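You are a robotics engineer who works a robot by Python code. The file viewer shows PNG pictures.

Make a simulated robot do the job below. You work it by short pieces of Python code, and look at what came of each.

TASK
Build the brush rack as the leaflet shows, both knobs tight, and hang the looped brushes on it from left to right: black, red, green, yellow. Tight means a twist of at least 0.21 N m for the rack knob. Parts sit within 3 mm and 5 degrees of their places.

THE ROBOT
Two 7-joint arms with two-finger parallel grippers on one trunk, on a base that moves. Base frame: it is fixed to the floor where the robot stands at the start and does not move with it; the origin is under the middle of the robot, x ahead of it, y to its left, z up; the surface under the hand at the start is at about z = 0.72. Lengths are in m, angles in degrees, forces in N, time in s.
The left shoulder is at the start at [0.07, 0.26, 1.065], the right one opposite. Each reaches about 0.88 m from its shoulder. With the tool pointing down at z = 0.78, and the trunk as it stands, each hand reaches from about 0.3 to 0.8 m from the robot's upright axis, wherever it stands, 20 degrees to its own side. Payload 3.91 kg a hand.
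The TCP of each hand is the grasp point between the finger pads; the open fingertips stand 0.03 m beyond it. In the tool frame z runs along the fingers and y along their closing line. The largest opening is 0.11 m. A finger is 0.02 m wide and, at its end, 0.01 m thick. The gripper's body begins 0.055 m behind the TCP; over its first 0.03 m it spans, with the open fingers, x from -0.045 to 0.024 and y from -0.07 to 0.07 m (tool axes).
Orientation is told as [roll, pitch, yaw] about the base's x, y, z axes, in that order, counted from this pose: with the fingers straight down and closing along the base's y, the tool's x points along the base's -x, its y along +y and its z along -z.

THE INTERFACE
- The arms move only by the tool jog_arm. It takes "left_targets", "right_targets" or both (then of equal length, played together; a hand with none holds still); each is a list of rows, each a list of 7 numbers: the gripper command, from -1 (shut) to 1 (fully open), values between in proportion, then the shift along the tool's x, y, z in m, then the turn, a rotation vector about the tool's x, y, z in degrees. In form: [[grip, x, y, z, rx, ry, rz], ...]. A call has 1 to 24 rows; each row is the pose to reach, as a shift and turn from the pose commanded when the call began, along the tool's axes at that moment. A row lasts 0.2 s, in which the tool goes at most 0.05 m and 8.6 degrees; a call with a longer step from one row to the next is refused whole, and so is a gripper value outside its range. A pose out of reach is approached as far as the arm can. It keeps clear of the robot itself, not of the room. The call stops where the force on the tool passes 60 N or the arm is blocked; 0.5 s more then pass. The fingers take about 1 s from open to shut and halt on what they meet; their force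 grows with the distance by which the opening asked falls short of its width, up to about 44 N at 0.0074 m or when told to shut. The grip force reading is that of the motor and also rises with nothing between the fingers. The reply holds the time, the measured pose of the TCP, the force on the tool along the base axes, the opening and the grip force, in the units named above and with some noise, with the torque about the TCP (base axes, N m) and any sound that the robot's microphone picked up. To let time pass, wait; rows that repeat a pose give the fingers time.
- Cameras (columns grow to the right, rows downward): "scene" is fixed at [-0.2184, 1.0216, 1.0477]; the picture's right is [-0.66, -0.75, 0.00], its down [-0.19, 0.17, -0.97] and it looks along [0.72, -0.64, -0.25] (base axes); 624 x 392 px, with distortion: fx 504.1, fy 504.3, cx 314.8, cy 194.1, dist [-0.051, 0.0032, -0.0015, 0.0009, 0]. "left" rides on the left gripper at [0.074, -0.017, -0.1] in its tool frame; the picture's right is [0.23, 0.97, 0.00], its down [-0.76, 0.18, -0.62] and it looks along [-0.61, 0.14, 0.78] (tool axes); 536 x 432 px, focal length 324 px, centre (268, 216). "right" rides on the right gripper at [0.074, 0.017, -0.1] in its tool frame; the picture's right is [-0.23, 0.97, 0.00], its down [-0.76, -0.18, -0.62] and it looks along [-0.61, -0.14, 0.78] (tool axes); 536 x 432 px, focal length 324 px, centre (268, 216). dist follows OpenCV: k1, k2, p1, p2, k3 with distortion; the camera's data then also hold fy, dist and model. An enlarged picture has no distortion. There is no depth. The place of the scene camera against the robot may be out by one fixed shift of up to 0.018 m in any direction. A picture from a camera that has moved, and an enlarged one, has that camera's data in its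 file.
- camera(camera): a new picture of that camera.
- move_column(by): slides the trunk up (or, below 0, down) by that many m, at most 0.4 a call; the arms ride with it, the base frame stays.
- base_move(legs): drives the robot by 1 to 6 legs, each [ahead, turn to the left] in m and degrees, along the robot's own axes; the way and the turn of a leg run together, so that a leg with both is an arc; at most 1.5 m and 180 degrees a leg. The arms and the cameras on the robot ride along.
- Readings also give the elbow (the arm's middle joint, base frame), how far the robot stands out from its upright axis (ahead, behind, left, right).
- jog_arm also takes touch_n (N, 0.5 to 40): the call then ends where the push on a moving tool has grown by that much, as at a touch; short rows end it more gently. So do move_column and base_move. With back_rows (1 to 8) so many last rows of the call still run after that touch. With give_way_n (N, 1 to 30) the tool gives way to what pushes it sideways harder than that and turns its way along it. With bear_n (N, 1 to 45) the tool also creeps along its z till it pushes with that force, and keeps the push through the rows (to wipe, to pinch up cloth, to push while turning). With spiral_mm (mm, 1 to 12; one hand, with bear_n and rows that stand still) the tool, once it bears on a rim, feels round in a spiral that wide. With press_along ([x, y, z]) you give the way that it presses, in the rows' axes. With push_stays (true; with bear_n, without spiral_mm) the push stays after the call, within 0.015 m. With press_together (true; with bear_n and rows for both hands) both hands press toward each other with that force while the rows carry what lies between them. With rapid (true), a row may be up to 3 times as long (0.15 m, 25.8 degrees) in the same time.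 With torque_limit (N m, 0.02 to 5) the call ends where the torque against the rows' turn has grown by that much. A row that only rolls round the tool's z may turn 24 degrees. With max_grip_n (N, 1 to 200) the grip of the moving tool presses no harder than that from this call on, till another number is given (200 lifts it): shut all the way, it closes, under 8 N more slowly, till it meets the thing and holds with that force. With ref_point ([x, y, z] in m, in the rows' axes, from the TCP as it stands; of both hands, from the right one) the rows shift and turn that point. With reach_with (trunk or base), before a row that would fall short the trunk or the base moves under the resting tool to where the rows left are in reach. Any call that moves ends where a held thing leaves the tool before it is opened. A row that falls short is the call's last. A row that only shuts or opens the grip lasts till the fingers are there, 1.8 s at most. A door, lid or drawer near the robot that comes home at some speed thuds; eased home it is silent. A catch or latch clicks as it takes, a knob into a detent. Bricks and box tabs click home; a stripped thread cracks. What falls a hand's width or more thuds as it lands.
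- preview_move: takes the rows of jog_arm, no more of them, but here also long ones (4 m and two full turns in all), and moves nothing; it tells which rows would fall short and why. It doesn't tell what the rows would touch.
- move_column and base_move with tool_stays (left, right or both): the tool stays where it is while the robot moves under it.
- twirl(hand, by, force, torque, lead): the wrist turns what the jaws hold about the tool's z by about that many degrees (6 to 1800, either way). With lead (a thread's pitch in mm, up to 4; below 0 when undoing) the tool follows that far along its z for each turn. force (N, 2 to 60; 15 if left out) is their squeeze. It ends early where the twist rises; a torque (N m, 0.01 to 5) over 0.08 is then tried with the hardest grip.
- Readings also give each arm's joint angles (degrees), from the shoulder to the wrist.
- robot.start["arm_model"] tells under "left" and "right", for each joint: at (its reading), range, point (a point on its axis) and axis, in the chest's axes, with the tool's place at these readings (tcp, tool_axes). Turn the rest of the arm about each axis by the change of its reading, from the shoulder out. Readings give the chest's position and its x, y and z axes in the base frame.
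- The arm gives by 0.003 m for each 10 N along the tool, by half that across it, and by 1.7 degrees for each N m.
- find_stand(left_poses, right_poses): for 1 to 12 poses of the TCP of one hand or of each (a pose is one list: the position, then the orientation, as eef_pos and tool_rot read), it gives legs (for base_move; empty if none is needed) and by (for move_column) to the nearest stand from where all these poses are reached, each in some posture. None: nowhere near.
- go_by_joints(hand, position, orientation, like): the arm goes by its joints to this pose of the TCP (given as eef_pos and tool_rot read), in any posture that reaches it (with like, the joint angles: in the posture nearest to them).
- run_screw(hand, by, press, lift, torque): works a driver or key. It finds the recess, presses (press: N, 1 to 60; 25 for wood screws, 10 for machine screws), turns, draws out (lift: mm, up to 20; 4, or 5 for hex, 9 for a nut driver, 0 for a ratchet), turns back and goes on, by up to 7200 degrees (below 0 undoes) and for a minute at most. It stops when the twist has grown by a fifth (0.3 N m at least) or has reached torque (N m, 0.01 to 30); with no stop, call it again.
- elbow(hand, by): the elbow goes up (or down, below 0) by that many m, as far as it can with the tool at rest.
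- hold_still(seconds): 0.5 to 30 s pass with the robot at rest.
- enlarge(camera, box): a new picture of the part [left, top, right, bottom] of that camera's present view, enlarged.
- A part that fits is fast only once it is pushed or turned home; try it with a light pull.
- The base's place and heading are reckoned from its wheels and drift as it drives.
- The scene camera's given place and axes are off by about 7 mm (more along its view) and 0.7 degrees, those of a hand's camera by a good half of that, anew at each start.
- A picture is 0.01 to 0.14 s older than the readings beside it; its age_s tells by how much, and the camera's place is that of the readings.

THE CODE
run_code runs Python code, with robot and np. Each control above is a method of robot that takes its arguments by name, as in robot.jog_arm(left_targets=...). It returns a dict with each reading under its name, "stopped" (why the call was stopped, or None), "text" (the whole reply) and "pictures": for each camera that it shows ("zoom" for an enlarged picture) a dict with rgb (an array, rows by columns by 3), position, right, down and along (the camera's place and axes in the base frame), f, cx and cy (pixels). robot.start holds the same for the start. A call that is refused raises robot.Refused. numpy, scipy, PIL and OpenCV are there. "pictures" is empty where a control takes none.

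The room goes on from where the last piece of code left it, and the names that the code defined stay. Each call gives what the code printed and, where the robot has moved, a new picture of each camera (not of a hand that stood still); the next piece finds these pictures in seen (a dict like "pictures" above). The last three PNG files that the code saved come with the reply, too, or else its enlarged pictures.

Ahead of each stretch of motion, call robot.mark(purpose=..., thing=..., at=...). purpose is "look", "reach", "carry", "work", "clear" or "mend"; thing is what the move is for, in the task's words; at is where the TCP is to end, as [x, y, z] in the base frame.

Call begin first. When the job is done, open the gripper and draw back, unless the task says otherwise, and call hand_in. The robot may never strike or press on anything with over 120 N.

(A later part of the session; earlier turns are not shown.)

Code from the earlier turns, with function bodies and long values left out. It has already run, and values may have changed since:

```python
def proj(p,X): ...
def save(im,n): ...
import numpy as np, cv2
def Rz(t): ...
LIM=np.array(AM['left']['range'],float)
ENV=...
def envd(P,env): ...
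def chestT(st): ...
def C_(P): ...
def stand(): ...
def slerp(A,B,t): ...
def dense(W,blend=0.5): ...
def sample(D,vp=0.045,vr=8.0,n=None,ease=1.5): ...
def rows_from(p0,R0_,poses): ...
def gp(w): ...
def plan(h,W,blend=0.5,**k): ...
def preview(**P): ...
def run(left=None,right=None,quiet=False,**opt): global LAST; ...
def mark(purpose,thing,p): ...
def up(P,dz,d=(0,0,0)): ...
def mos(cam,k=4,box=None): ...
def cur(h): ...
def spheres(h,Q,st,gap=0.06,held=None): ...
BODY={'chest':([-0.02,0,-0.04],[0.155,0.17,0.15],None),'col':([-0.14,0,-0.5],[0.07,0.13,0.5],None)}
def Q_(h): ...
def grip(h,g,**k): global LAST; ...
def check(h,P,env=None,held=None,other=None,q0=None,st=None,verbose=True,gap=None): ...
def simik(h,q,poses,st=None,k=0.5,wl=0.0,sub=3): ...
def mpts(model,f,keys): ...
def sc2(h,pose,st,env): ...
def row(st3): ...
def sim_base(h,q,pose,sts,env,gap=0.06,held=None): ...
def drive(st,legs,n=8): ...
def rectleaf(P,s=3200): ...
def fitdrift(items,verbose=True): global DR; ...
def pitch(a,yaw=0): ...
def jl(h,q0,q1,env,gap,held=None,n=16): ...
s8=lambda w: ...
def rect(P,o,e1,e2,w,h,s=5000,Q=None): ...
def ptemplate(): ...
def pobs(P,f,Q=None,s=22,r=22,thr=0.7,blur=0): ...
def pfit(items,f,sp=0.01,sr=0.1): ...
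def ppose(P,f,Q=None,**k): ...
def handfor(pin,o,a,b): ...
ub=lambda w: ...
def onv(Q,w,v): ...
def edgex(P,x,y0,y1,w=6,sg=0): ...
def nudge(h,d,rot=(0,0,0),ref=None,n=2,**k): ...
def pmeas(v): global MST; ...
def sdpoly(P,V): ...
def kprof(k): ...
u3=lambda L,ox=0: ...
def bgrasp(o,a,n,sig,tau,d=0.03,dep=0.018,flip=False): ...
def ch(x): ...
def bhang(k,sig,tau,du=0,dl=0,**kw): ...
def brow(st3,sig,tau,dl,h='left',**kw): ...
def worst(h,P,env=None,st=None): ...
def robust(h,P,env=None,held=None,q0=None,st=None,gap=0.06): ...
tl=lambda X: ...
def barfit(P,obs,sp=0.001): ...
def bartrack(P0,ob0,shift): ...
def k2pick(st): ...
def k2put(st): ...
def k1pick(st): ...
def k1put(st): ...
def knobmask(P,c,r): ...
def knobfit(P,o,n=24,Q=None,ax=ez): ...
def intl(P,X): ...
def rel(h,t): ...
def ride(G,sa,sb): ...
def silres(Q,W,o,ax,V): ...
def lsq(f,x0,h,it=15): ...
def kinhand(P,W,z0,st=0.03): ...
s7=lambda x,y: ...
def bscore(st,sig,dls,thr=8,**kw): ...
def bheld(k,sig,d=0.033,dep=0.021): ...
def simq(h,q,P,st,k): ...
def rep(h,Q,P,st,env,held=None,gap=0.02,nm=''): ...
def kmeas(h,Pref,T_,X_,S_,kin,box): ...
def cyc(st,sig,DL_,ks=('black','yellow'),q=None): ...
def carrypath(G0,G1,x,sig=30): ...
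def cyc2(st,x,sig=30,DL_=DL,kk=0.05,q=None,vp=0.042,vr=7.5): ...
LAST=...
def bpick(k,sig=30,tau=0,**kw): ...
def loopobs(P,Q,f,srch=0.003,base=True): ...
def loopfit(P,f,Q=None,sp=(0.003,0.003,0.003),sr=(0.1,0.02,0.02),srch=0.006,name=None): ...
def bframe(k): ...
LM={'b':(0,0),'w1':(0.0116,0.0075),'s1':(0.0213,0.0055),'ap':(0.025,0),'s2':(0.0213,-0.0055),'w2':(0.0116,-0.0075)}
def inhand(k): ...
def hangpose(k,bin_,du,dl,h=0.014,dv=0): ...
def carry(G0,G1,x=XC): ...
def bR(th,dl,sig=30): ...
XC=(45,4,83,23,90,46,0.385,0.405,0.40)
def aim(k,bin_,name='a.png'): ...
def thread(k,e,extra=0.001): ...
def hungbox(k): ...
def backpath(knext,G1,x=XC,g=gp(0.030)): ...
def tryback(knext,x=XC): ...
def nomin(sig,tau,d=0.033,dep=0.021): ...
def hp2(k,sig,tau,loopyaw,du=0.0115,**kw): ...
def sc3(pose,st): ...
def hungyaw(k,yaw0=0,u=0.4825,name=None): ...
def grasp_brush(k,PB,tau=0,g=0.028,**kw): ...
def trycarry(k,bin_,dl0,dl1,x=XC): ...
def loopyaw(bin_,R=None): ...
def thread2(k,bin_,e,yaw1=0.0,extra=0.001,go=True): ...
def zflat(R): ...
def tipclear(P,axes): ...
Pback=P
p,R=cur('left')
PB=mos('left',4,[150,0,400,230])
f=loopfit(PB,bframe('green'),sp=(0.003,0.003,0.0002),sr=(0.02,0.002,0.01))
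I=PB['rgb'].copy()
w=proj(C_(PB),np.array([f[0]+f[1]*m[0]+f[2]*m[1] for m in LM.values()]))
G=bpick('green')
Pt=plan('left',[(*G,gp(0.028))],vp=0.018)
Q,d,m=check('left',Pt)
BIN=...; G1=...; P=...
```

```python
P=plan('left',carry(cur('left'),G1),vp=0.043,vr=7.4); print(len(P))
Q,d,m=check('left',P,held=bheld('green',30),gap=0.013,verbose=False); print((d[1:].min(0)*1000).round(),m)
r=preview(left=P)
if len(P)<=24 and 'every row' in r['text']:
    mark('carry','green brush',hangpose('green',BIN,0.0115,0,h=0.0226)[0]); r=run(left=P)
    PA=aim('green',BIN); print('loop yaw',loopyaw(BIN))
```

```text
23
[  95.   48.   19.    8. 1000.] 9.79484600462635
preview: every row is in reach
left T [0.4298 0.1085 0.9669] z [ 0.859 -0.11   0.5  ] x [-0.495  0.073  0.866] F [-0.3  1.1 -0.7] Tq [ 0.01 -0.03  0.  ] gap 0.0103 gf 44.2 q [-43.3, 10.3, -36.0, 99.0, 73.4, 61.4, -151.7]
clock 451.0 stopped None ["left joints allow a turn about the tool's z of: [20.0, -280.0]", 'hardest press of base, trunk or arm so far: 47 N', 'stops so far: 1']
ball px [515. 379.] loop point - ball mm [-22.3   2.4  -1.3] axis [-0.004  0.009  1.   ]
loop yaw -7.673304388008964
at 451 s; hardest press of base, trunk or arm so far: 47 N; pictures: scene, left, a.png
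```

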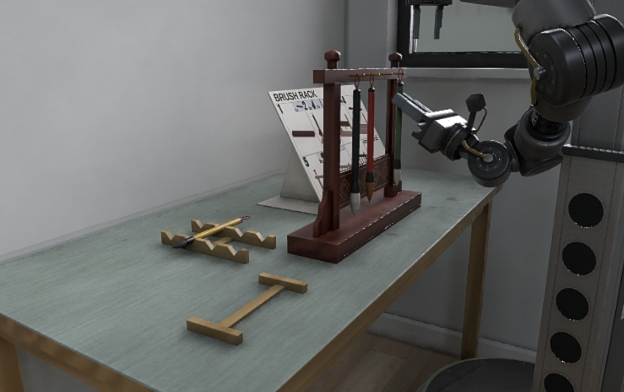

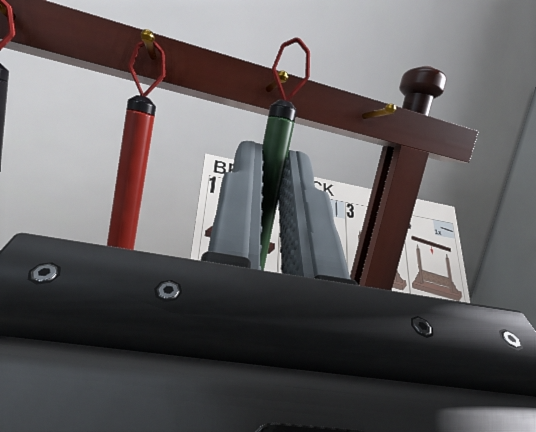

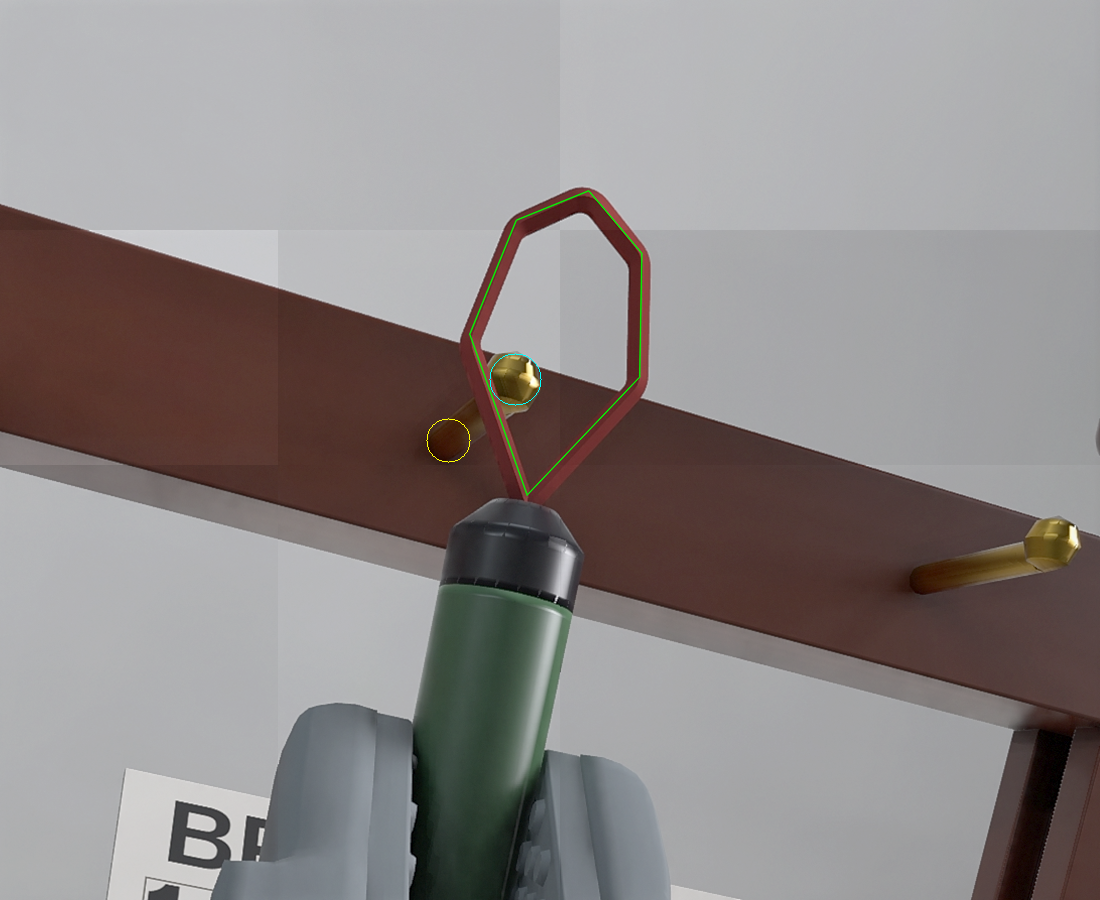

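```python
P=thread2('green',BIN,(-0.0215,0.0022,-0.0013),go=False)
r=robot.preview_move(left_targets=rows_from(*cur('left'),P))
if 'every row' in r['text']:
    mark('carry','green brush',P[-1][0]); r=run(left=P,touch_n=2)
    PA=aim('green',BIN); print('loop yaw',loopyaw(BIN))
    b,PS=hungyaw('green',0); save(PS['rgb'],'b.png')
```

```text
turn 7.7 rows 10
preview: every row is in reach
left T [0.462  0.1014 0.9624] z [ 0.865 -0.002  0.501] x [-0.501  0.006  0.865] F [-0.6 -0.6  0.2] Tq [-0.01 -0.02  0.04] gap 0.0103 gf 43.4 q [-39.9, 5.4, -31.7, 98.8, 70.2, 58.4, -156.6]
clock 453.6 stopped stopped in row 10 (left hand): the force on the tool changed by as much as was asked; the commanded pose now lies on the row's line, as far along as the tool got ["left joints allow a turn about the tool's z of: [20.0, -200.0]", 'hardest press of base, trunk or arm so far: 47 N', 'stops so far: 1', "stopped in row 10 (left hand): the force on the tool changed by as much as was asked; the commanded pose now lies on the row's line, as far along as the tool got"]
ball px [575. 205.] loop point - ball mm [10.9 -2.2 -5.5] axis [-0.006  0.002  1.   ]
loop yaw -0.3493559610506888
green u 0.4833 dz 3.0 mm loop yaw -1.0 score 0.67
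at 454 s; hardest press of base, trunk or arm so far: 47 N; pictures: scene, left, a.png, b.png
```

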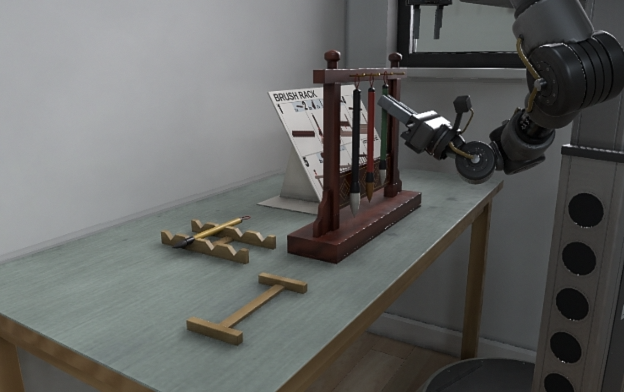

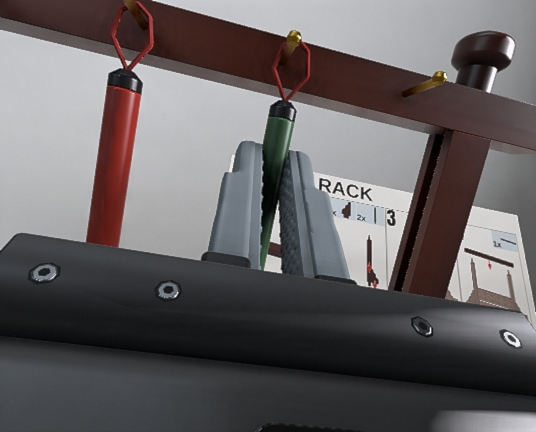

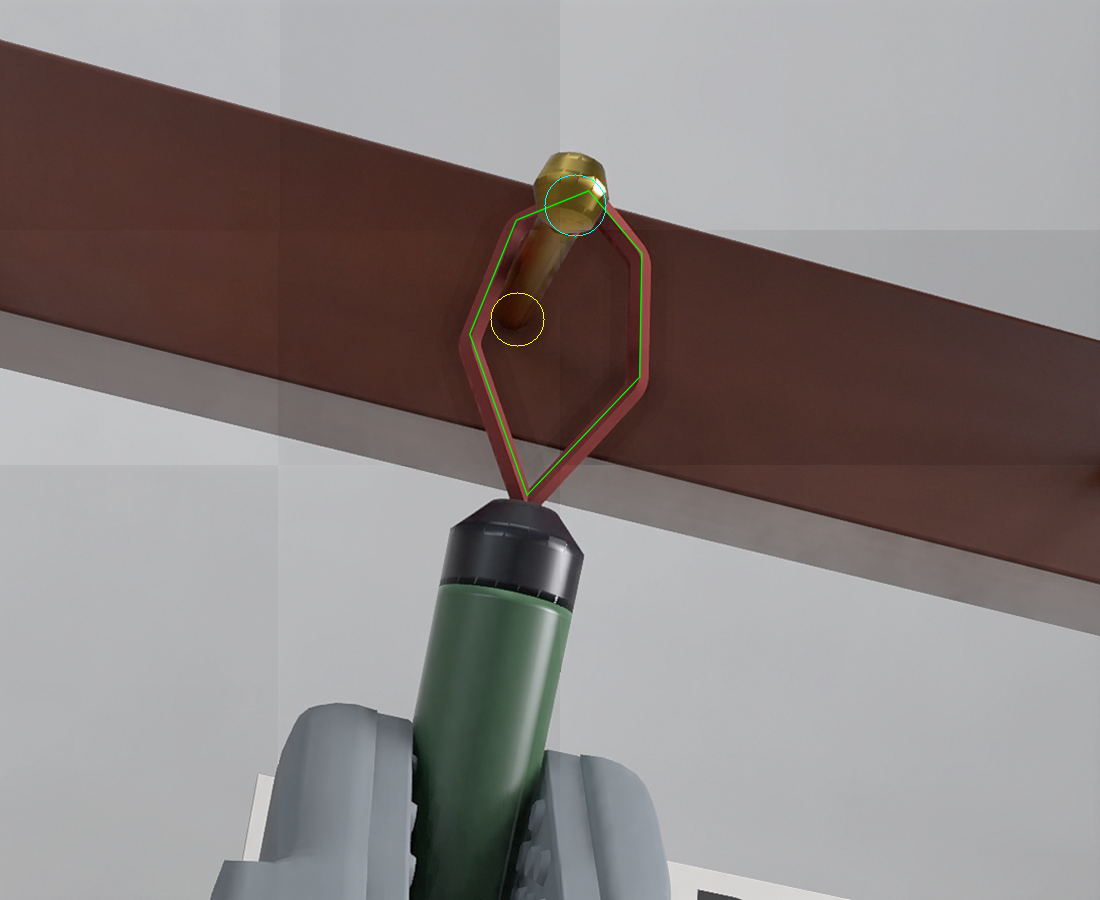

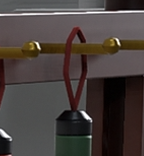

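```python
p,R=cur('left'); dd=np.array([0,0.0023,-0.0027]); mark('carry','green brush',p+dd)
r=nudge('left',dd,n=2)
PA=aim('green',BIN); b,PS=hungyaw('green',0)
```

```text
left T [0.4627 0.1035 0.9594] z [ 0.865 -0.004  0.501] x [-0.501  0.005  0.865] F [ 0.6 -0.3  0.1] Tq [0. 0. 0.] gap 0.0103 gf 44.2 q [-39.9, 5.2, -31.0, 98.1, 70.3, 58.7, -155.6]
clock 454.3 stopped None ["left joints allow a turn about the tool's z of: [20.0, -190.0]", 'hardest press of base, trunk or arm so far: 47 N', 'stops so far: 1']
ball px [612. 158.] loop point - ball mm [12.2 -0.3 -8.9] axis [-0.005  0.001  1.   ]
green u 0.4846 dz 1.7 mm loop yaw -1.5 score 0.67
at 454 s; hardest press of base, trunk or arm so far: 47 N; pictures: scene, a.png
```

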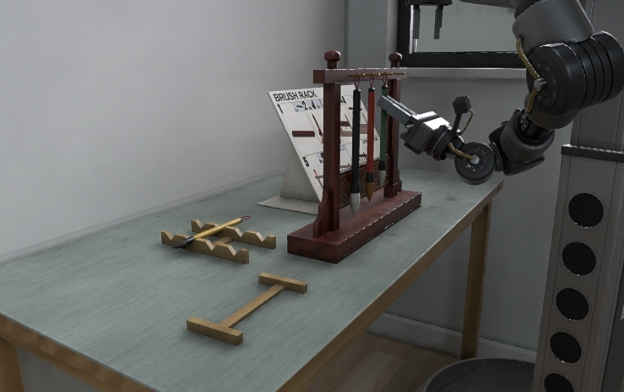

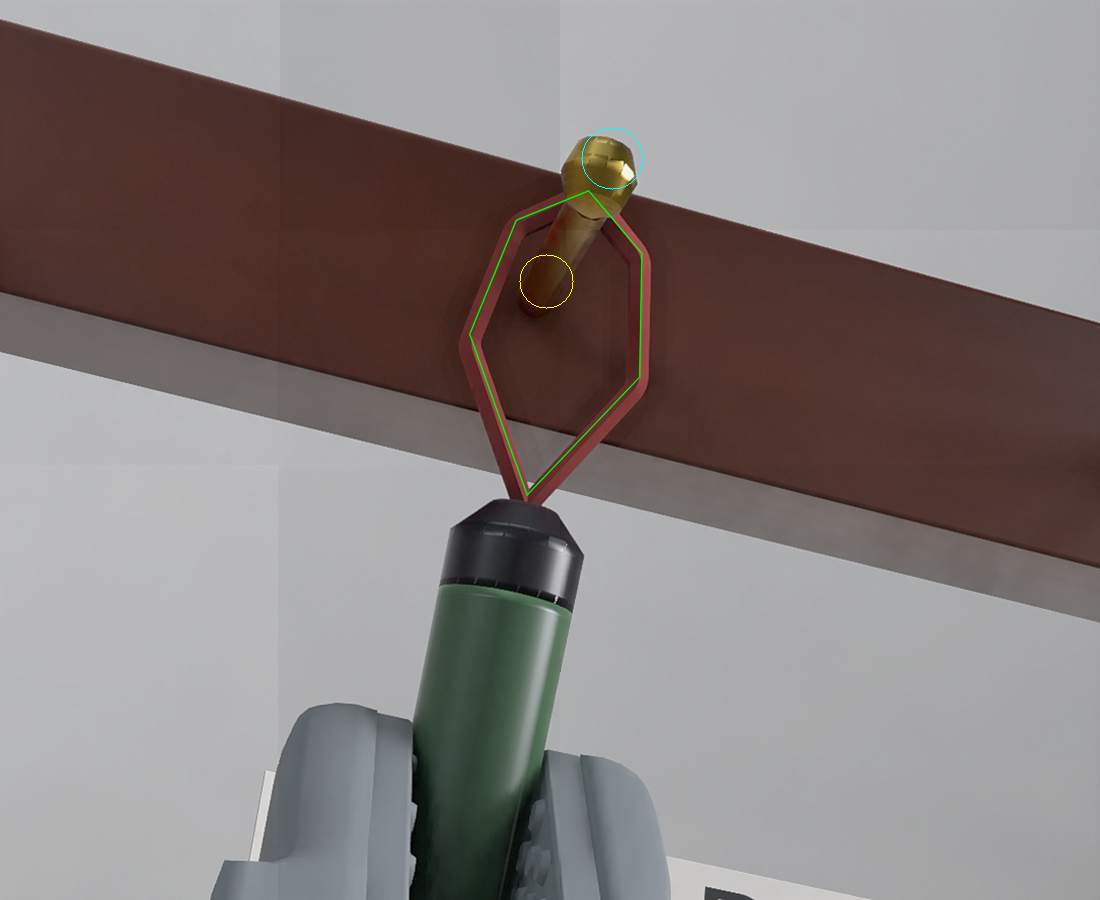

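```python
mark('clear','green brush',cur('left')[0]); r=grip('left',gp(0.030))
ENV['hung green']=hungbox('green')
b,PS=hungyaw('green',0); save(PS['rgb'],'b.png')
Pback=tryback('yellow'); print(len(Pback))
```

```text
left T [0.4627 0.1032 0.9596] z [ 0.865 -0.003  0.501] x [-0.501  0.005  0.865] F [ 0.  -0.5 -0.9] Tq [-0.02 -0.03 -0.02] gap 0.0305 gf 0.1 q [-39.9, 5.2, -31.0, 98.1, 70.3, 58.6, -155.7]
clock 455.1 stopped None ["left joints allow a turn about the tool's z of: [20.0, -190.0]", 'hardest press of base, trunk or arm so far: 47 N', 'stops so far: 1']
green u 0.4849 dz -0.4 mm loop yaw -1.0 score 0.66
check left rows 24 end q [  44.   70. -102.   68.  -19.   31. -152.] margin 7 (j6)
   arm [169, 182, 187, 188, 186, 180, 171, 160, 150, 149, 155, 159, 162, 161, 155, 153, 157, 168, 165, 161, 156, 148, 131, 124]
   hand [66, 92, 93, 86, 81, 83, 85, 90, 104, 122, 129, 138, 138, 134, 131, 128, 125, 125, 127, 131, 132, 131, 96, 81]
   fing [3, 27, 29, 30, 35, 30, 26, 37, 36, 38, 52, 59, 69, 75, 77, 83, 92, 103, 114, 103, 86, 63, 25, 11]
           end [47, 70, -107, 68, -16, 32, -150] mg [12, 26, 40, 47, 12, 7, 18] err 0.000 arm 124 hand 65 rest 26 body -7 maxstep 25.0
           end [42, 70, -100, 68, -20, 31, -153] mg [12, 26, 47, 47, 14, 7, 17] err 0.000 arm 124 hand 65 rest 26 body -7 maxstep 21.0
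preview: every row is in reach
24
at 455 s; hardest press of base, trunk or arm so far: 47 N; pictures: scene, left, b.png
```

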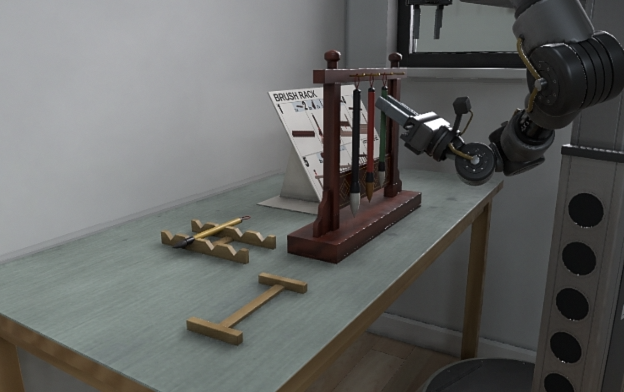

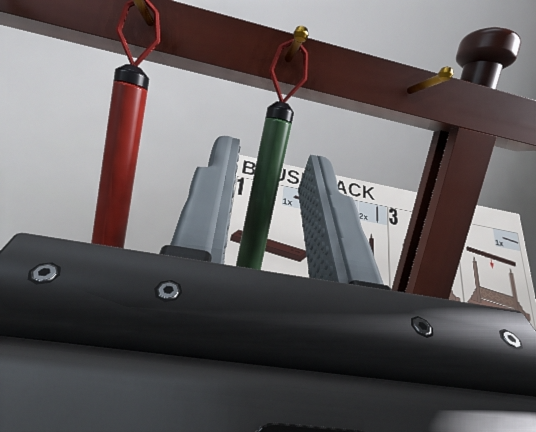

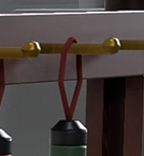

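```python
def bodyrow(Q,held=None):
    st=stand(); S_,r_,p_,R_=spheres('left',Q,st,0.02,held); c,Rc=chestT(st); db=envd((S_-c)@Rc,BODY)-r_; db[:,4]=1; return (db.min(1)*1000).round().astype(int).tolist(), db.argmin(1).tolist()
print(BODY)
print('now',bodyrow(Q_('left')[None]))
Q=simq('left',Q_('left'),Pback,stand(),0.5); print(*bodyrow(Q))
p,R=cur('left')
for tau,y0,y1 in((0,-14,0),(0,-12,-3),(-6,-12,0),(-10,-10,0)):
    b_=nomin(30,tau); G1=hangpose('yellow',b_,-0.02,y0); G2=hangpose('yellow',b_,0.0115,y1,h=0.0226); G3=(G2[0]-0.04*zflat(G2[1]),G2[1])
    Pp=[(p-0.04*zflat(R),R,-1),(*G1,-1),(*G2,-1),(*G3,-1)]
    Pd=sample(dense([(p,R,-1)]+Pp,0.02),vp=0.015,vr=3); Q=simq('left',Q_('left'),Pd,stand(),0.5); print(tau,y0,y1,*bodyrow(Q))
print({k:v for k,v in LAST.items() if 'elbow' in k or 'stand' in k})
Z=robot.enlarge(camera='scene',box=[440,0,624,200])
```

```text
{'chest': ([-0.02, 0, -0.04], [0.155, 0.17, 0.15], None), 'col': ([-0.14, 0, -0.5], [0.07, 0.13, 0.5], None)}
now ([18], [1])
[9, -8, 22, 64, 106, 150, 167, 177, 189, 213, 247, 278, 304, 328, 349, 367, 382, 391, 394, 393, 391, 384, 373, 368] [1, 0, 0, 0, 0, 0, 3, 3, 3, 3, 3, 3, 3, 3, 3, 3, 3, 3, 3, 3, 3, 3, 3, 3]
0 -14 0 [16, 7, -3, -6, -7, -6, -4, 0, 4, 5, -2, -5, -10, -22, -33, -37] [1, 1, 1, 0, 0, 0, 0, 0, 0, 1, 1, 1, 1, 1, 1, 1]
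0 -12 -3 [16, 7, -2, -6, -7, -6, -4, 2, 5, 1, -5, -17, -28, -32] [1, 1, 1, 0, 0, 0, 0, 0, 1, 1, 1, 1, 1, 1]
-6 -12 0 [16, 7, -2, -6, -7, -6, -3, 1, 5, 8, 10, 15, 12, 4, -6, -15, -18] [1, 1, 1, 0, 0, 0, 0, 0, 0, 0, 0, 0, 1, 1, 1, 1, 1]
-10 -10 0 [16, 7, -2, -7, -7, -5, -3, 2, 7, 13, 13, 16, 22, 19, 8, -3, -7] [1, 1, 1, 0, 0, 0, 0, 0, 0, 0, 0, 0, 0, 1, 0, 0, 0]
{'left_elbow': [0.0647, 0.2726, 1.0331], 'right_elbow': [0.599, -0.3497, 1.4639], 'stands out': [0.5, 0.284, 0.345, 0.372]}
at 455 s; hardest press of base, trunk or arm so far: 47 N; pictures: 1961_zoom.png
```

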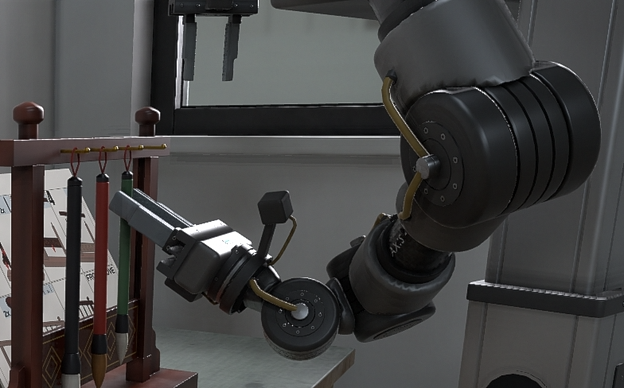

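```python
def retreat(yaw=-12,back=0.045):
    p,R=cur('left'); A=p+R@np.array([BIN[0][0],0,BIN[0][2]]); Rn=Rz(np.radians(yaw))@R; pn=A+Rn@R.T@(p-A); return (pn-back*zflat(Rn),Rn)
TAU=-6; KW=dict(dep=0.022)
G0=bpick('yellow',30,TAU,**KW); g=gp(0.030)
th1,y1,th2,y2,th3,y3,v1,v2,u3=XC; b=retreat(-12,0.048)
W=[(*b,g),(np.array([0.405,0.24,0.965]),bR(th3,y3),g),(np.array([0.47,v2,0.975]),bR(th2,y2),g),(np.array([0.60,v1,0.92]),bR(th1,y1),g),(G0[0]+[0,0.012,0.09],G0[1],g),(*up(G0,0.03,(0,0.003,0)),g)]
p,R=cur('left'); Pback=sample(dense([(p,R,g)]+W,[(0.35,0.5),(.5,.5),(.5,.5),(.5,.5),(.5,.5)]),vp=0.046,vr=7.8)
Q,d,m=check('left',Pback); print(*bodyrow(Q))
for kk in(0.05,1.5): rep('left',simq('left',Q_('left'),Pback,stand(),kk),Pback,stand(),ENV,gap=0.03)
r=preview(left=Pback)
A=p+R@np.array([BIN[0][0],0,BIN[0][2]]); Pd=[slerp(a,b_,t) for a,b_ in zip([(p,R,g)]+Pback[:7],Pback[:8]) for t in(0.5,1)]
print(tipclear(Pd,[(A,0.006),(A+[0,0.062,0],0.0065),(A+[0,0.124,0],0.0075)]))
```

```text
check left rows 23 end q [  51.   67. -111.   63.  -21.   38. -149.] margin 7 (j6)
   arm [168, 178, 182, 182, 178, 170, 159, 150, 147, 154, 158, 161, 160, 155, 152, 156, 166, 166, 164, 161, 157, 136, 126]
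   hand [59, 76, 79, 74, 74, 80, 84, 100, 120, 128, 137, 139, 134, 131, 128, 125, 125, 128, 134, 138, 126, 91, 76]
   fing [2, 20, 22, 25, 30, 23, 31, 32, 36, 51, 59, 68, 75, 77, 83, 92, 103, 114, 103, 86, 63, 24, 10]
[19, 13, 48, 92, 138, 169, 179, 188, 210, 244, 275, 302, 325, 347, 365, 381, 390, 393, 392, 388, 380, 368, 362] [0, 0, 0, 0, 0, 3, 3, 3, 3, 3, 3, 3, 3, 3, 3, 3, 3, 3, 3, 3, 3, 3, 3]
           end [53, 66, -116, 63, -18, 38, -146] mg [12, 29, 31, 47, 14, 7, 18] err 0.000 arm 126 hand 58 rest 21 body 13 maxstep 27.0
           end [48, 67, -106, 62, -25, 37, -151] mg [12, 29, 41, 46, 15, 7, 18] err 0.000 arm 124 hand 58 rest 21 body 13 maxstep 23.0
preview: every row is in reach
[[8, 29, 90], [7, 28, 89], [10, 27, 87], [21, 29, 87], [26, 25, 79], [35, 23, 71], [43, 22, 62], [52, 26, 53], [62, 32, 43], [74, 39, 35], [87, 48, 26], [100, 58, 23], [116, 68, 25], [133, 80, 34], [150, 94, 46], [169, 110, 58]]
at 455 s; hardest press of base, trunk or arm so far: 47 N; pictures: scene
```

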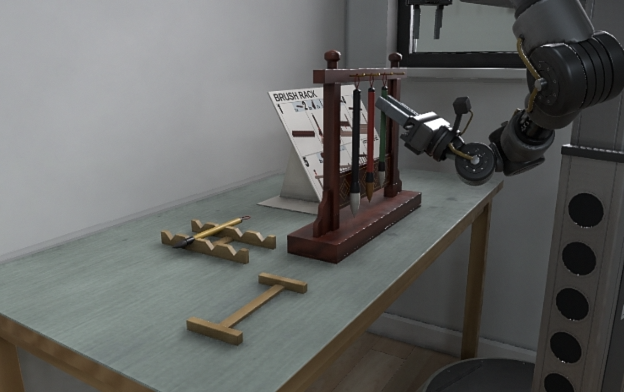

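```python
mark('reach','yellow brush',G0[0]); r=run(left=Pback)
print('err',((cur('left')[0]-Pback[-1][0])*1000).round(1))
PB=mos('left',4,[150,0,400,230]); f=loopfit(PB,bframe('yellow'),sp=(0.003,0.003,0.0002),sr=(0.02,0.002,0.01))
I=PB['rgb'].copy(); w=proj(C_(PB),np.array([f[0]+f[1]*m[0]+f[2]*m[1] for m in LM.values()])); cv2.polylines(I,[np.round(w*16).astype(np.int32)],True,(0,255,0),1,cv2.LINE_AA,4); save(I,'a.png')
# lowest fingertip corner at the grasp
pts=np.array([[x,s*y,0.03] for x in(-0.01,0.01) for s in(-1,1) for y in(0.012,0.022)]); print('tip z',(G0[0]+pts@G0[1].T)[:,2].min().round(4), G0[0].round(4))
```

```text
left T [0.7122 0.3231 0.7882] z [-0.093 -0.506 -0.857] x [ 0.059 -0.862  0.503] F [ 0.7 -0.5 -1. ] Tq [ 0.    0.01 -0.01] gap 0.0305 gf 0.2 q [50.3, 66.9, -111.0, 63.5, -21.1, 37.8, -148.4]
clock 460.5 stopped None ["left joints allow a turn about the tool's z of: [40.0, -360.0]", 'hardest press of base, trunk or arm so far: 47 N', 'stops so far: 1']
err [-1.2  1.1  0.3]
loop n 22 rms px 2.02 shift mm [0.72 2.48 0.08] rot deg [-0.1 -0.   0.1]
tip z 0.7248 [0.7134 0.319  0.758 ]
at 461 s; hardest press of base, trunk or arm so far: 47 N; pictures: scene, left, a.png
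```

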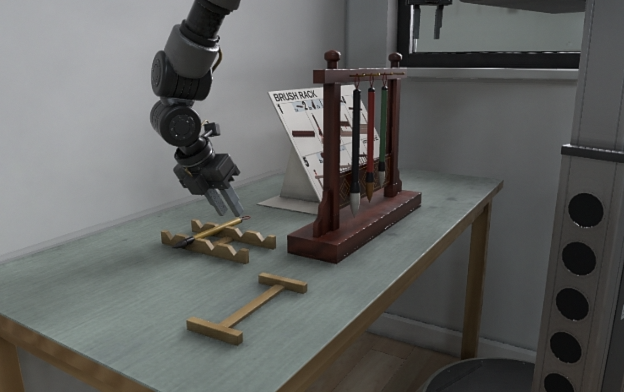

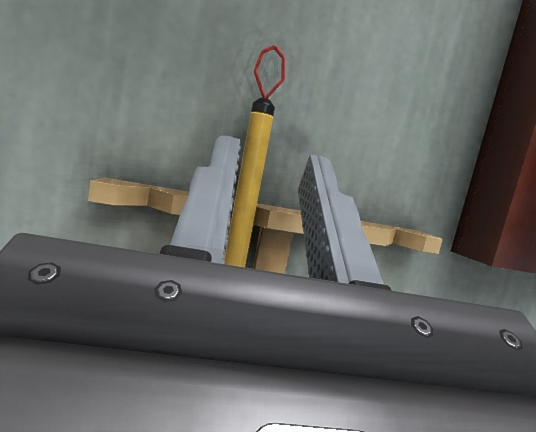

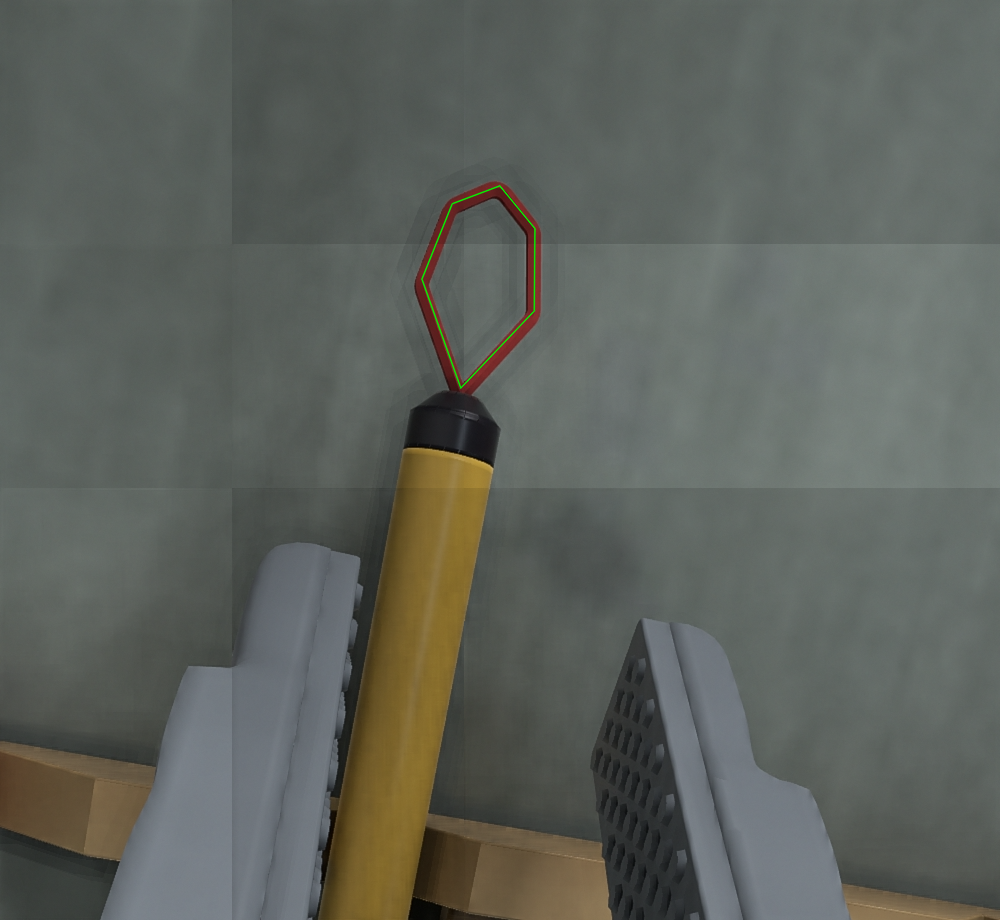

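```python
BIN=grasp_brush('yellow',PB,tau=TAU,g=0.027,**KW)
if BIN is not None:
    G1=hangpose('yellow',BIN,-0.020,-8); G2=hangpose('yellow',BIN,0.0115,0,h=0.022)
    P=plan('left',carry(cur('left'),G1),vp=0.045,vr=7.6); Q,d,m=check('left',P,held=bheld('yellow',30),gap=0.013); print(*bodyrow(Q))
    P2=sample(dense([(*G1,-1),(*G2,-1)]),n=4)
    for kk in(0.05,1.5): rep('left',simq('left',Q_('left'),P+P2,stand(),kk),P+P2,stand(),ENV,bheld('yellow',30))
    idx=np.linspace(0,len(P)-1,21).round().astype(int); r=preview(left=[P[i] for i in idx]+P2[1:])
```

```text
loop n 22 rms px 2.02 shift mm [0.72 2.48 0.08] rot deg [-0.1 -0.   0.1]
left T [0.7154 0.3191 0.759 ] z [-0.088 -0.495 -0.865] x [ 0.055 -0.869  0.492] F [-0.2  0.6  0.4] Tq [ 0.   -0.02  0.  ] gap 0.0276 gf 0.1 q [46.6, 62.3, -110.3, 57.1, -18.3, 39.0, -147.6]
clock 461.7 stopped None ["left joints allow a turn about the tool's z of: [50.0, -360.0]", 'hardest press of base, trunk or arm so far: 47 N', 'stops so far: 1']
err [-0.3  1.2  1.1]
left T [0.7156 0.3186 0.7601] z [-0.086 -0.495 -0.865] x [ 0.056 -0.869  0.492] F [-0.4  0.7  1.5] Tq [ 0.04 -0.02  0.  ] gap 0.0106 gf 44.0 q [46.7, 62.4, -110.4, 57.1, -18.3, 39.0, -147.6]
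clock 462.3 stopped None ["left joints allow a turn about the tool's z of: [50.0, -360.0]", 'hardest press of base, trunk or arm so far: 47 N', 'stops so far: 1']
loop n 22 rms px 2.37 shift mm [0.48 2.61 0.01] rot deg [-0.  -0.   0.1]
in hand [28.  -0.2 40.3] [0.869 0.003 0.494] [ 0.054 -0.995 -0.087]
check left rows 22 end q [ -38.   12.  -46.   99.   69.   59. -162.] margin 10 (j7)
   arm [119, 145, 155, 160, 164, 168, 160, 149, 151, 158, 162, 158, 158, 150, 149, 156, 170, 182, 189, 192, 192, 192]
   hand [63, 102, 129, 134, 128, 122, 119, 119, 121, 123, 126, 129, 125, 116, 100, 80, 68, 59, 60, 65, 70, 70]
   fing [-3, 37, 71, 93, 112, 113, 100, 88, 79, 73, 63, 54, 43, 31, 30, 29, 19, 26, 24, 17, 26, 35]
   held [-2, 36, 55, 59, 59, 59, 59, 61, 64, 45, 29, 25, 22, 17, 30, 28, 22, 25, 22, 16, 10, 9]
[358, 373, 384, 390, 393, 393, 387, 372, 354, 334, 310, 284, 255, 223, 200, 201, 206, 157, 104, 48, 2, -7] [3, 3, 3, 3, 3, 3, 3, 3, 3, 3, 3, 3, 3, 3, 3, 3, 3, 0, 0, 0, 0, 0]
           end [-34, 7, -44, 96, 74, 56, -161] mg [13, 30, 36, 43, 9, 10, 11] err 0.000 arm 119 hand 47 rest -7 body -7 maxstep 27.0
           end [-35, 6, -41, 97, 70, 57, -162] mg [12, 29, 35, 43, 14, 12, 10] err 0.000 arm 119 hand 47 rest -7 body -6 maxstep 26.0
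preview: every row is in reach
at 462 s; hardest press of base, trunk or arm so far: 47 N; pictures: scene, left, 1985_zoom.png, 1986_zoom.png, 1987_zoom.png
```

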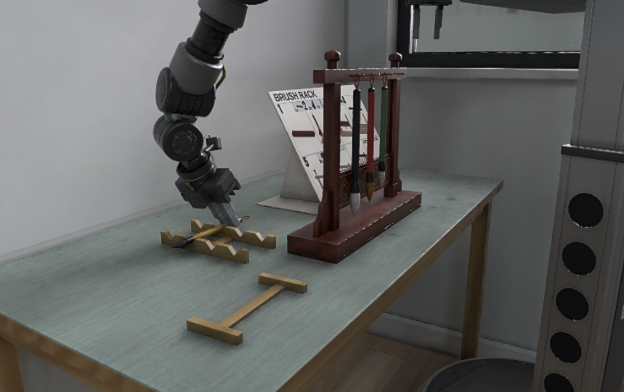

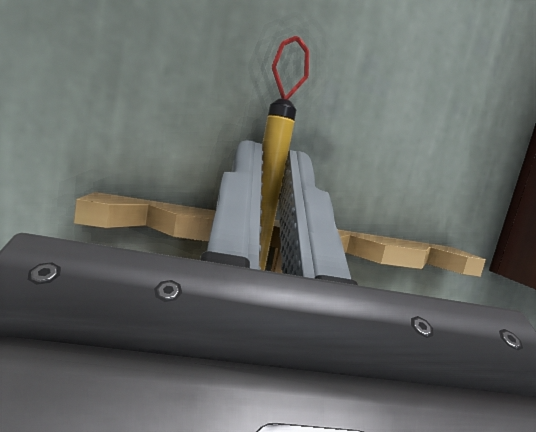

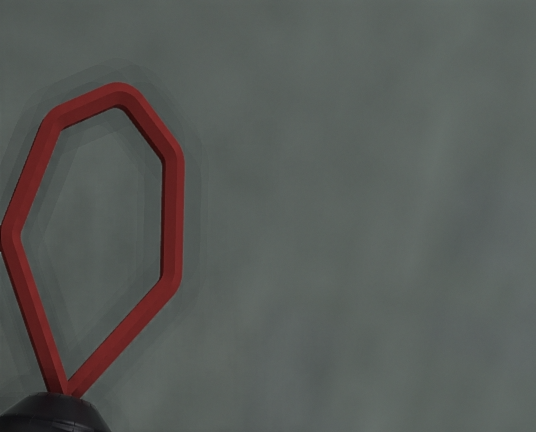

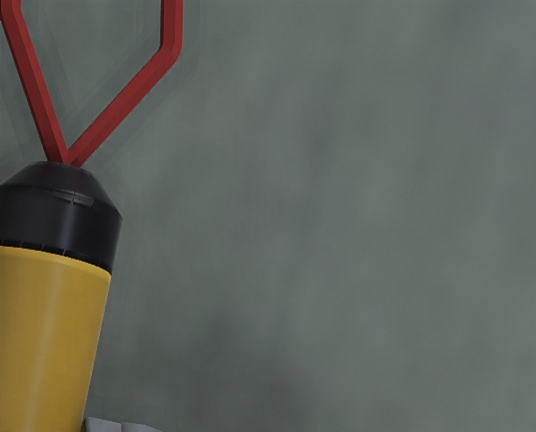

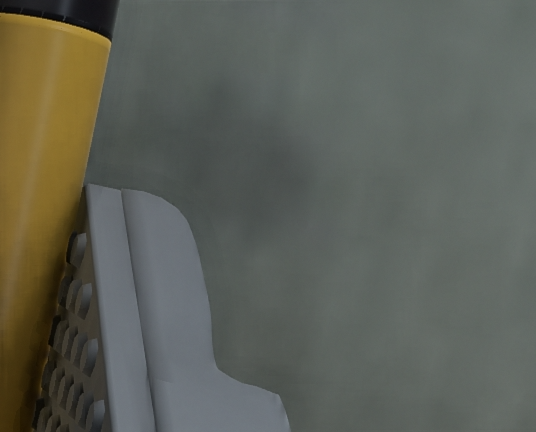

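```python
def carry2(G0,G1,x=XC,v3=0.22,z3=0.975):
    th1,y1,th2,y2,th3,y3,v1,v2,u3=x
    return [(G0[0]+[0,0.01,0.075],G0[1],-1),(np.array([0.60,v1,0.93]),bR(th1,y1),-1),(np.array([0.47,v2,0.98]),bR(th2,y2),-1),(np.array([u3,v3,z3]),bR(th3,y3),-1),(*G1,-1)]
for x,v3,yw in(((45,4,83,23,90,46,0.385,0.405,0.385),0.25,-14),((45,4,83,23,90,42,0.39,0.41,0.385),0.24,-16),((45,4,83,23,90,46,0.39,0.41,0.39),0.27,-16)):
    G1=hangpose('yellow',BIN,-0.021,yw); P=plan('left',carry2(cur('left'),G1,x,v3),vp=0.043,vr=7.4); Q,d,m=check('left',P,held=bheld('yellow',30),gap=0.013,verbose=False)
    print(len(P),Q[-1].round(),'m %.0f'%m,'fing',(d[10:,2]*1000).round().astype(int).tolist(),'held',(d[8:,3]*1000).round().astype(int).tolist(),'body',bodyrow(Q)[0][-5:])
```

```text
23 [ -38.   16.  -48.  101.   66.   59. -161.] m 7 fing [70, 62, 53, 45, 39, 49, 43, 41, 40, 34, 22, 27, 35] held [63, 51, 37, 33, 34, 30, 38, 54, 44, 43, 41, 32, 22, 13, 9] body [140, 99, 57, 19, 8]
23 [ -37.   18.  -49.  101.   66.   59. -161.] m 7 fing [74, 66, 57, 47, 38, 47, 41, 41, 40, 35, 23, 27, 34] held [63, 54, 41, 38, 38, 32, 38, 53, 43, 44, 42, 34, 23, 13, 9] body [154, 111, 67, 27, 14]
23 [ -38.   18.  -48.  101.   65.   59. -162.] m 6 fing [72, 66, 57, 50, 42, 51, 44, 37, 36, 30, 20, 26, 34] held [64, 52, 40, 39, 39, 36, 41, 55, 44, 40, 36, 28, 20, 12, 9] body [143, 104, 63, 26, 15]
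at 462 s; hardest press of base, trunk or arm so far: 47 N; pictures: none, as the robot has not moved
```

```python
G1=hangpose('yellow',BIN,-0.021,-14); P=plan('left',carry2(cur('left'),G1,(45,4,83,23,90,42,0.39,0.41,0.385),0.24),vp=0.042,vr=7.2); print(len(P))
for kk in(0.05,1.5): rep('left',simq('left',Q_('left'),P,stand(),kk),P,stand(),ENV,bheld('yellow',30))
r=preview(left=P)
if len(P)<=24 and 'every row' in r['text']:
    mark('carry','yellow brush',G2[0]); r=run(left=P)
    PA=aim('yellow',BIN); print('loop yaw',loopyaw(BIN))
```

```text
24
           end [-37, 17, -50, 100, 69, 58, -161] mg [11, 40, 36, 43, 12, 6, 11] err 0.000 arm 118 hand 61 rest 20 body 6 maxstep 25.0
           end [-37, 17, -49, 100, 68, 59, -161] mg [10, 40, 35, 43, 16, 8, 11] err 0.000 arm 118 hand 61 rest 20 body 7 maxstep 25.0
preview: every row is in reach
left T [0.4262 0.0532 0.9634] z [ 0.816 -0.297  0.496] x [-0.464  0.177  0.868] F [-0.5 -0.4 -0.1] Tq [-0.01  0.   -0.01] gap 0.0106 gf 43.7 q [-38.3, 16.2, -47.1, 99.1, 67.5, 60.0, -159.1]
clock 467.7 stopped None ["left joints allow a turn about the tool's z of: [10.0, -360.0]", 'hardest press of base, trunk or arm so far: 47 N', 'stops so far: 1']
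ball px [476. 349.] loop point - ball mm [-24.3   4.   -3.1] axis [-0.001  0.004  1.   ]
loop yaw -14.314265502202716
at 468 s; hardest press of base, trunk or arm so far: 47 N; pictures: scene, left, a.png
```

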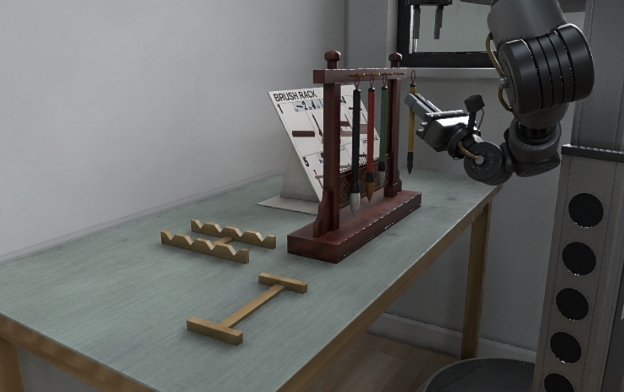

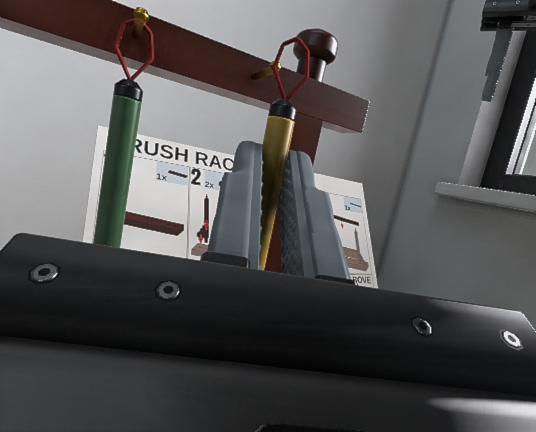

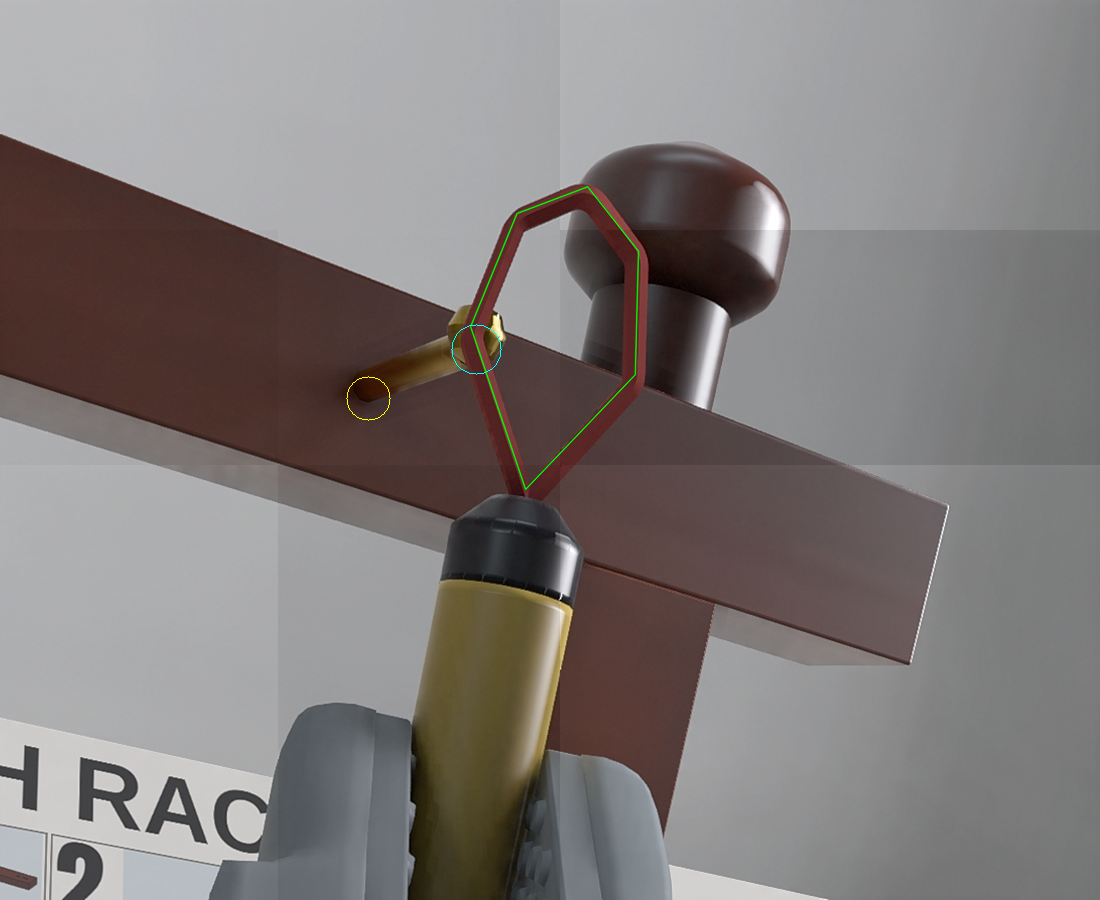

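```python
p,R=cur('left'); l=BIN[0]+BIN[1]*0.014; B=p+R@l-np.array([-0.0243,0.0036,-0.004]); Rn=Rz(np.radians(-3-loopyaw(BIN)))@R
Ga=(B+[-0.008,0,0]-Rn@l,Rn,-1); P=plan('left',[Ga],vp=0.008,vr=4,ease=1.0); Q,d,m=check('left',P,verbose=False); print(len(P),bodyrow(Q)[0],m)
r=preview(left=P)
if 'every row' in r['text']:
    r=run(left=P); PA=aim('yellow',BIN); print('loop yaw',loopyaw(BIN))
```

```text
4 [2, -2, 0, 3] 10.129267890831642
preview: every row is in reach
left T [0.4434 0.0441 0.9682] z [ 0.861 -0.13   0.492] x [-0.486  0.074  0.871] F [-0.6  0.5 -0.1] Tq [-0.02 -0.    0.  ] gap 0.0106 gf 44.0 q [-39.1, 7.4, -40.3, 99.9, 64.5, 59.4, -165.2]
clock 469.3 stopped None ["left joints allow a turn about the tool's z of: [0.0, -240.0]", 'hardest press of base, trunk or arm so far: 47 N', 'stops so far: 1']
ball px [529. 355.] loop point - ball mm [-7.  -0.2  1.3] axis [ 0.002 -0.003  1.   ]
loop yaw -2.711338672774939
at 469 s; hardest press of base, trunk or arm so far: 47 N; pictures: scene, left, a.png
```

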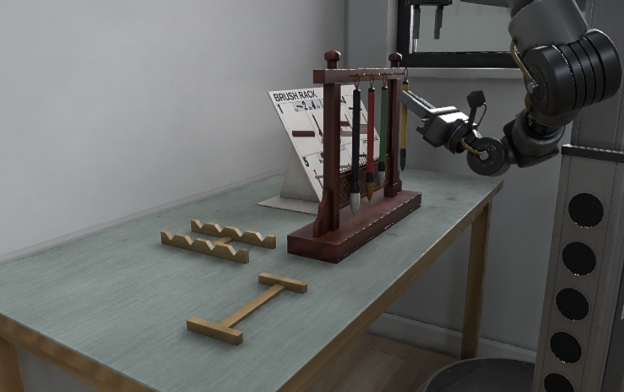

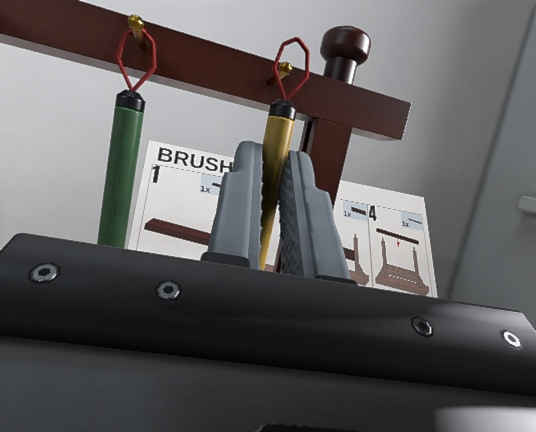

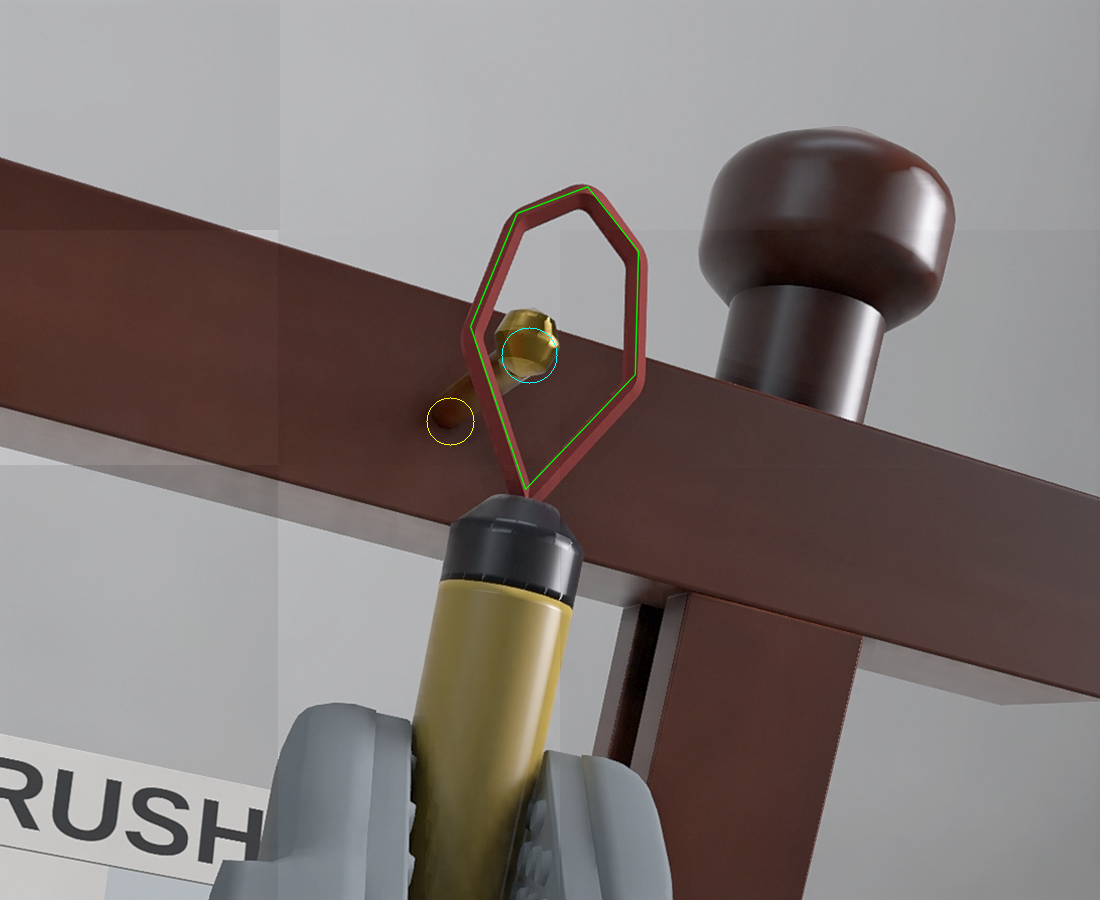

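```python
p,R=cur('left'); l=BIN[0]+BIN[1]*0.014; B=p+R@l-np.array([-0.007,-0.0008,0.0002]); Rn=Rz(np.radians(0-loopyaw(BIN)))@R
W=[(B+[0.0105,0,-0.0005]-Rn@l,Rn,-1),(B+[0.0105,0,-0.0096]-Rn@l,Rn,-1)]
P=plan('left',W,blend=[(0.25,0.4)],vp=0.0048,ease=1.0); Q,d,m=check('left',P,verbose=False); print(len(P),bodyrow(Q)[0],m)
r=preview(left=P)
if 'every row' in r['text']:
    mark('carry','yellow brush',P[-1][0]); r=run(left=P,touch_n=2); PA=aim('yellow',BIN); print('loop yaw',loopyaw(BIN))
    b,PS=hungyaw('yellow',0); save(PS['rgb'],'b.png')
```

```text
7 [5, 5, 5, 6, 5, 4, 4] 6.853645928332526
preview: every row is in reach
left T [0.4603 0.0436 0.9589] z [ 0.864 -0.097  0.493] x [-0.49   0.056  0.87 ] F [-0.4  0.4  1.3] Tq [-0.01 -0.04  0.01] gap 0.0106 gf 44.1 q [-36.9, 5.3, -38.1, 97.7, 64.9, 58.5, -164.2]
clock 471.5 stopped stopped in row 7 (left hand): the force on the tool changed by as much as was asked; the commanded pose now lies on the row's line, as far along as the tool got ["left joints allow a turn about the tool's z of: [10.0, -200.0]", 'hardest press of base, trunk or arm so far: 47 N', 'stops so far: 1', "stopped in row 7 (left hand): the force on the tool changed by as much as was asked; the commanded pose now lies on the row's line, as far along as the tool got"]
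ball px [614. 168.] loop point - ball mm [10.6 -0.7 -8.7] axis [ 0.001 -0.002  1.   ]
loop yaw -0.5301216236182558
yellow u 0.4836 dz 1.0 mm loop yaw 0.0 score 0.65
at 471 s; hardest press of base, trunk or arm so far: 47 N; pictures: scene, left, a.png, b.png
```

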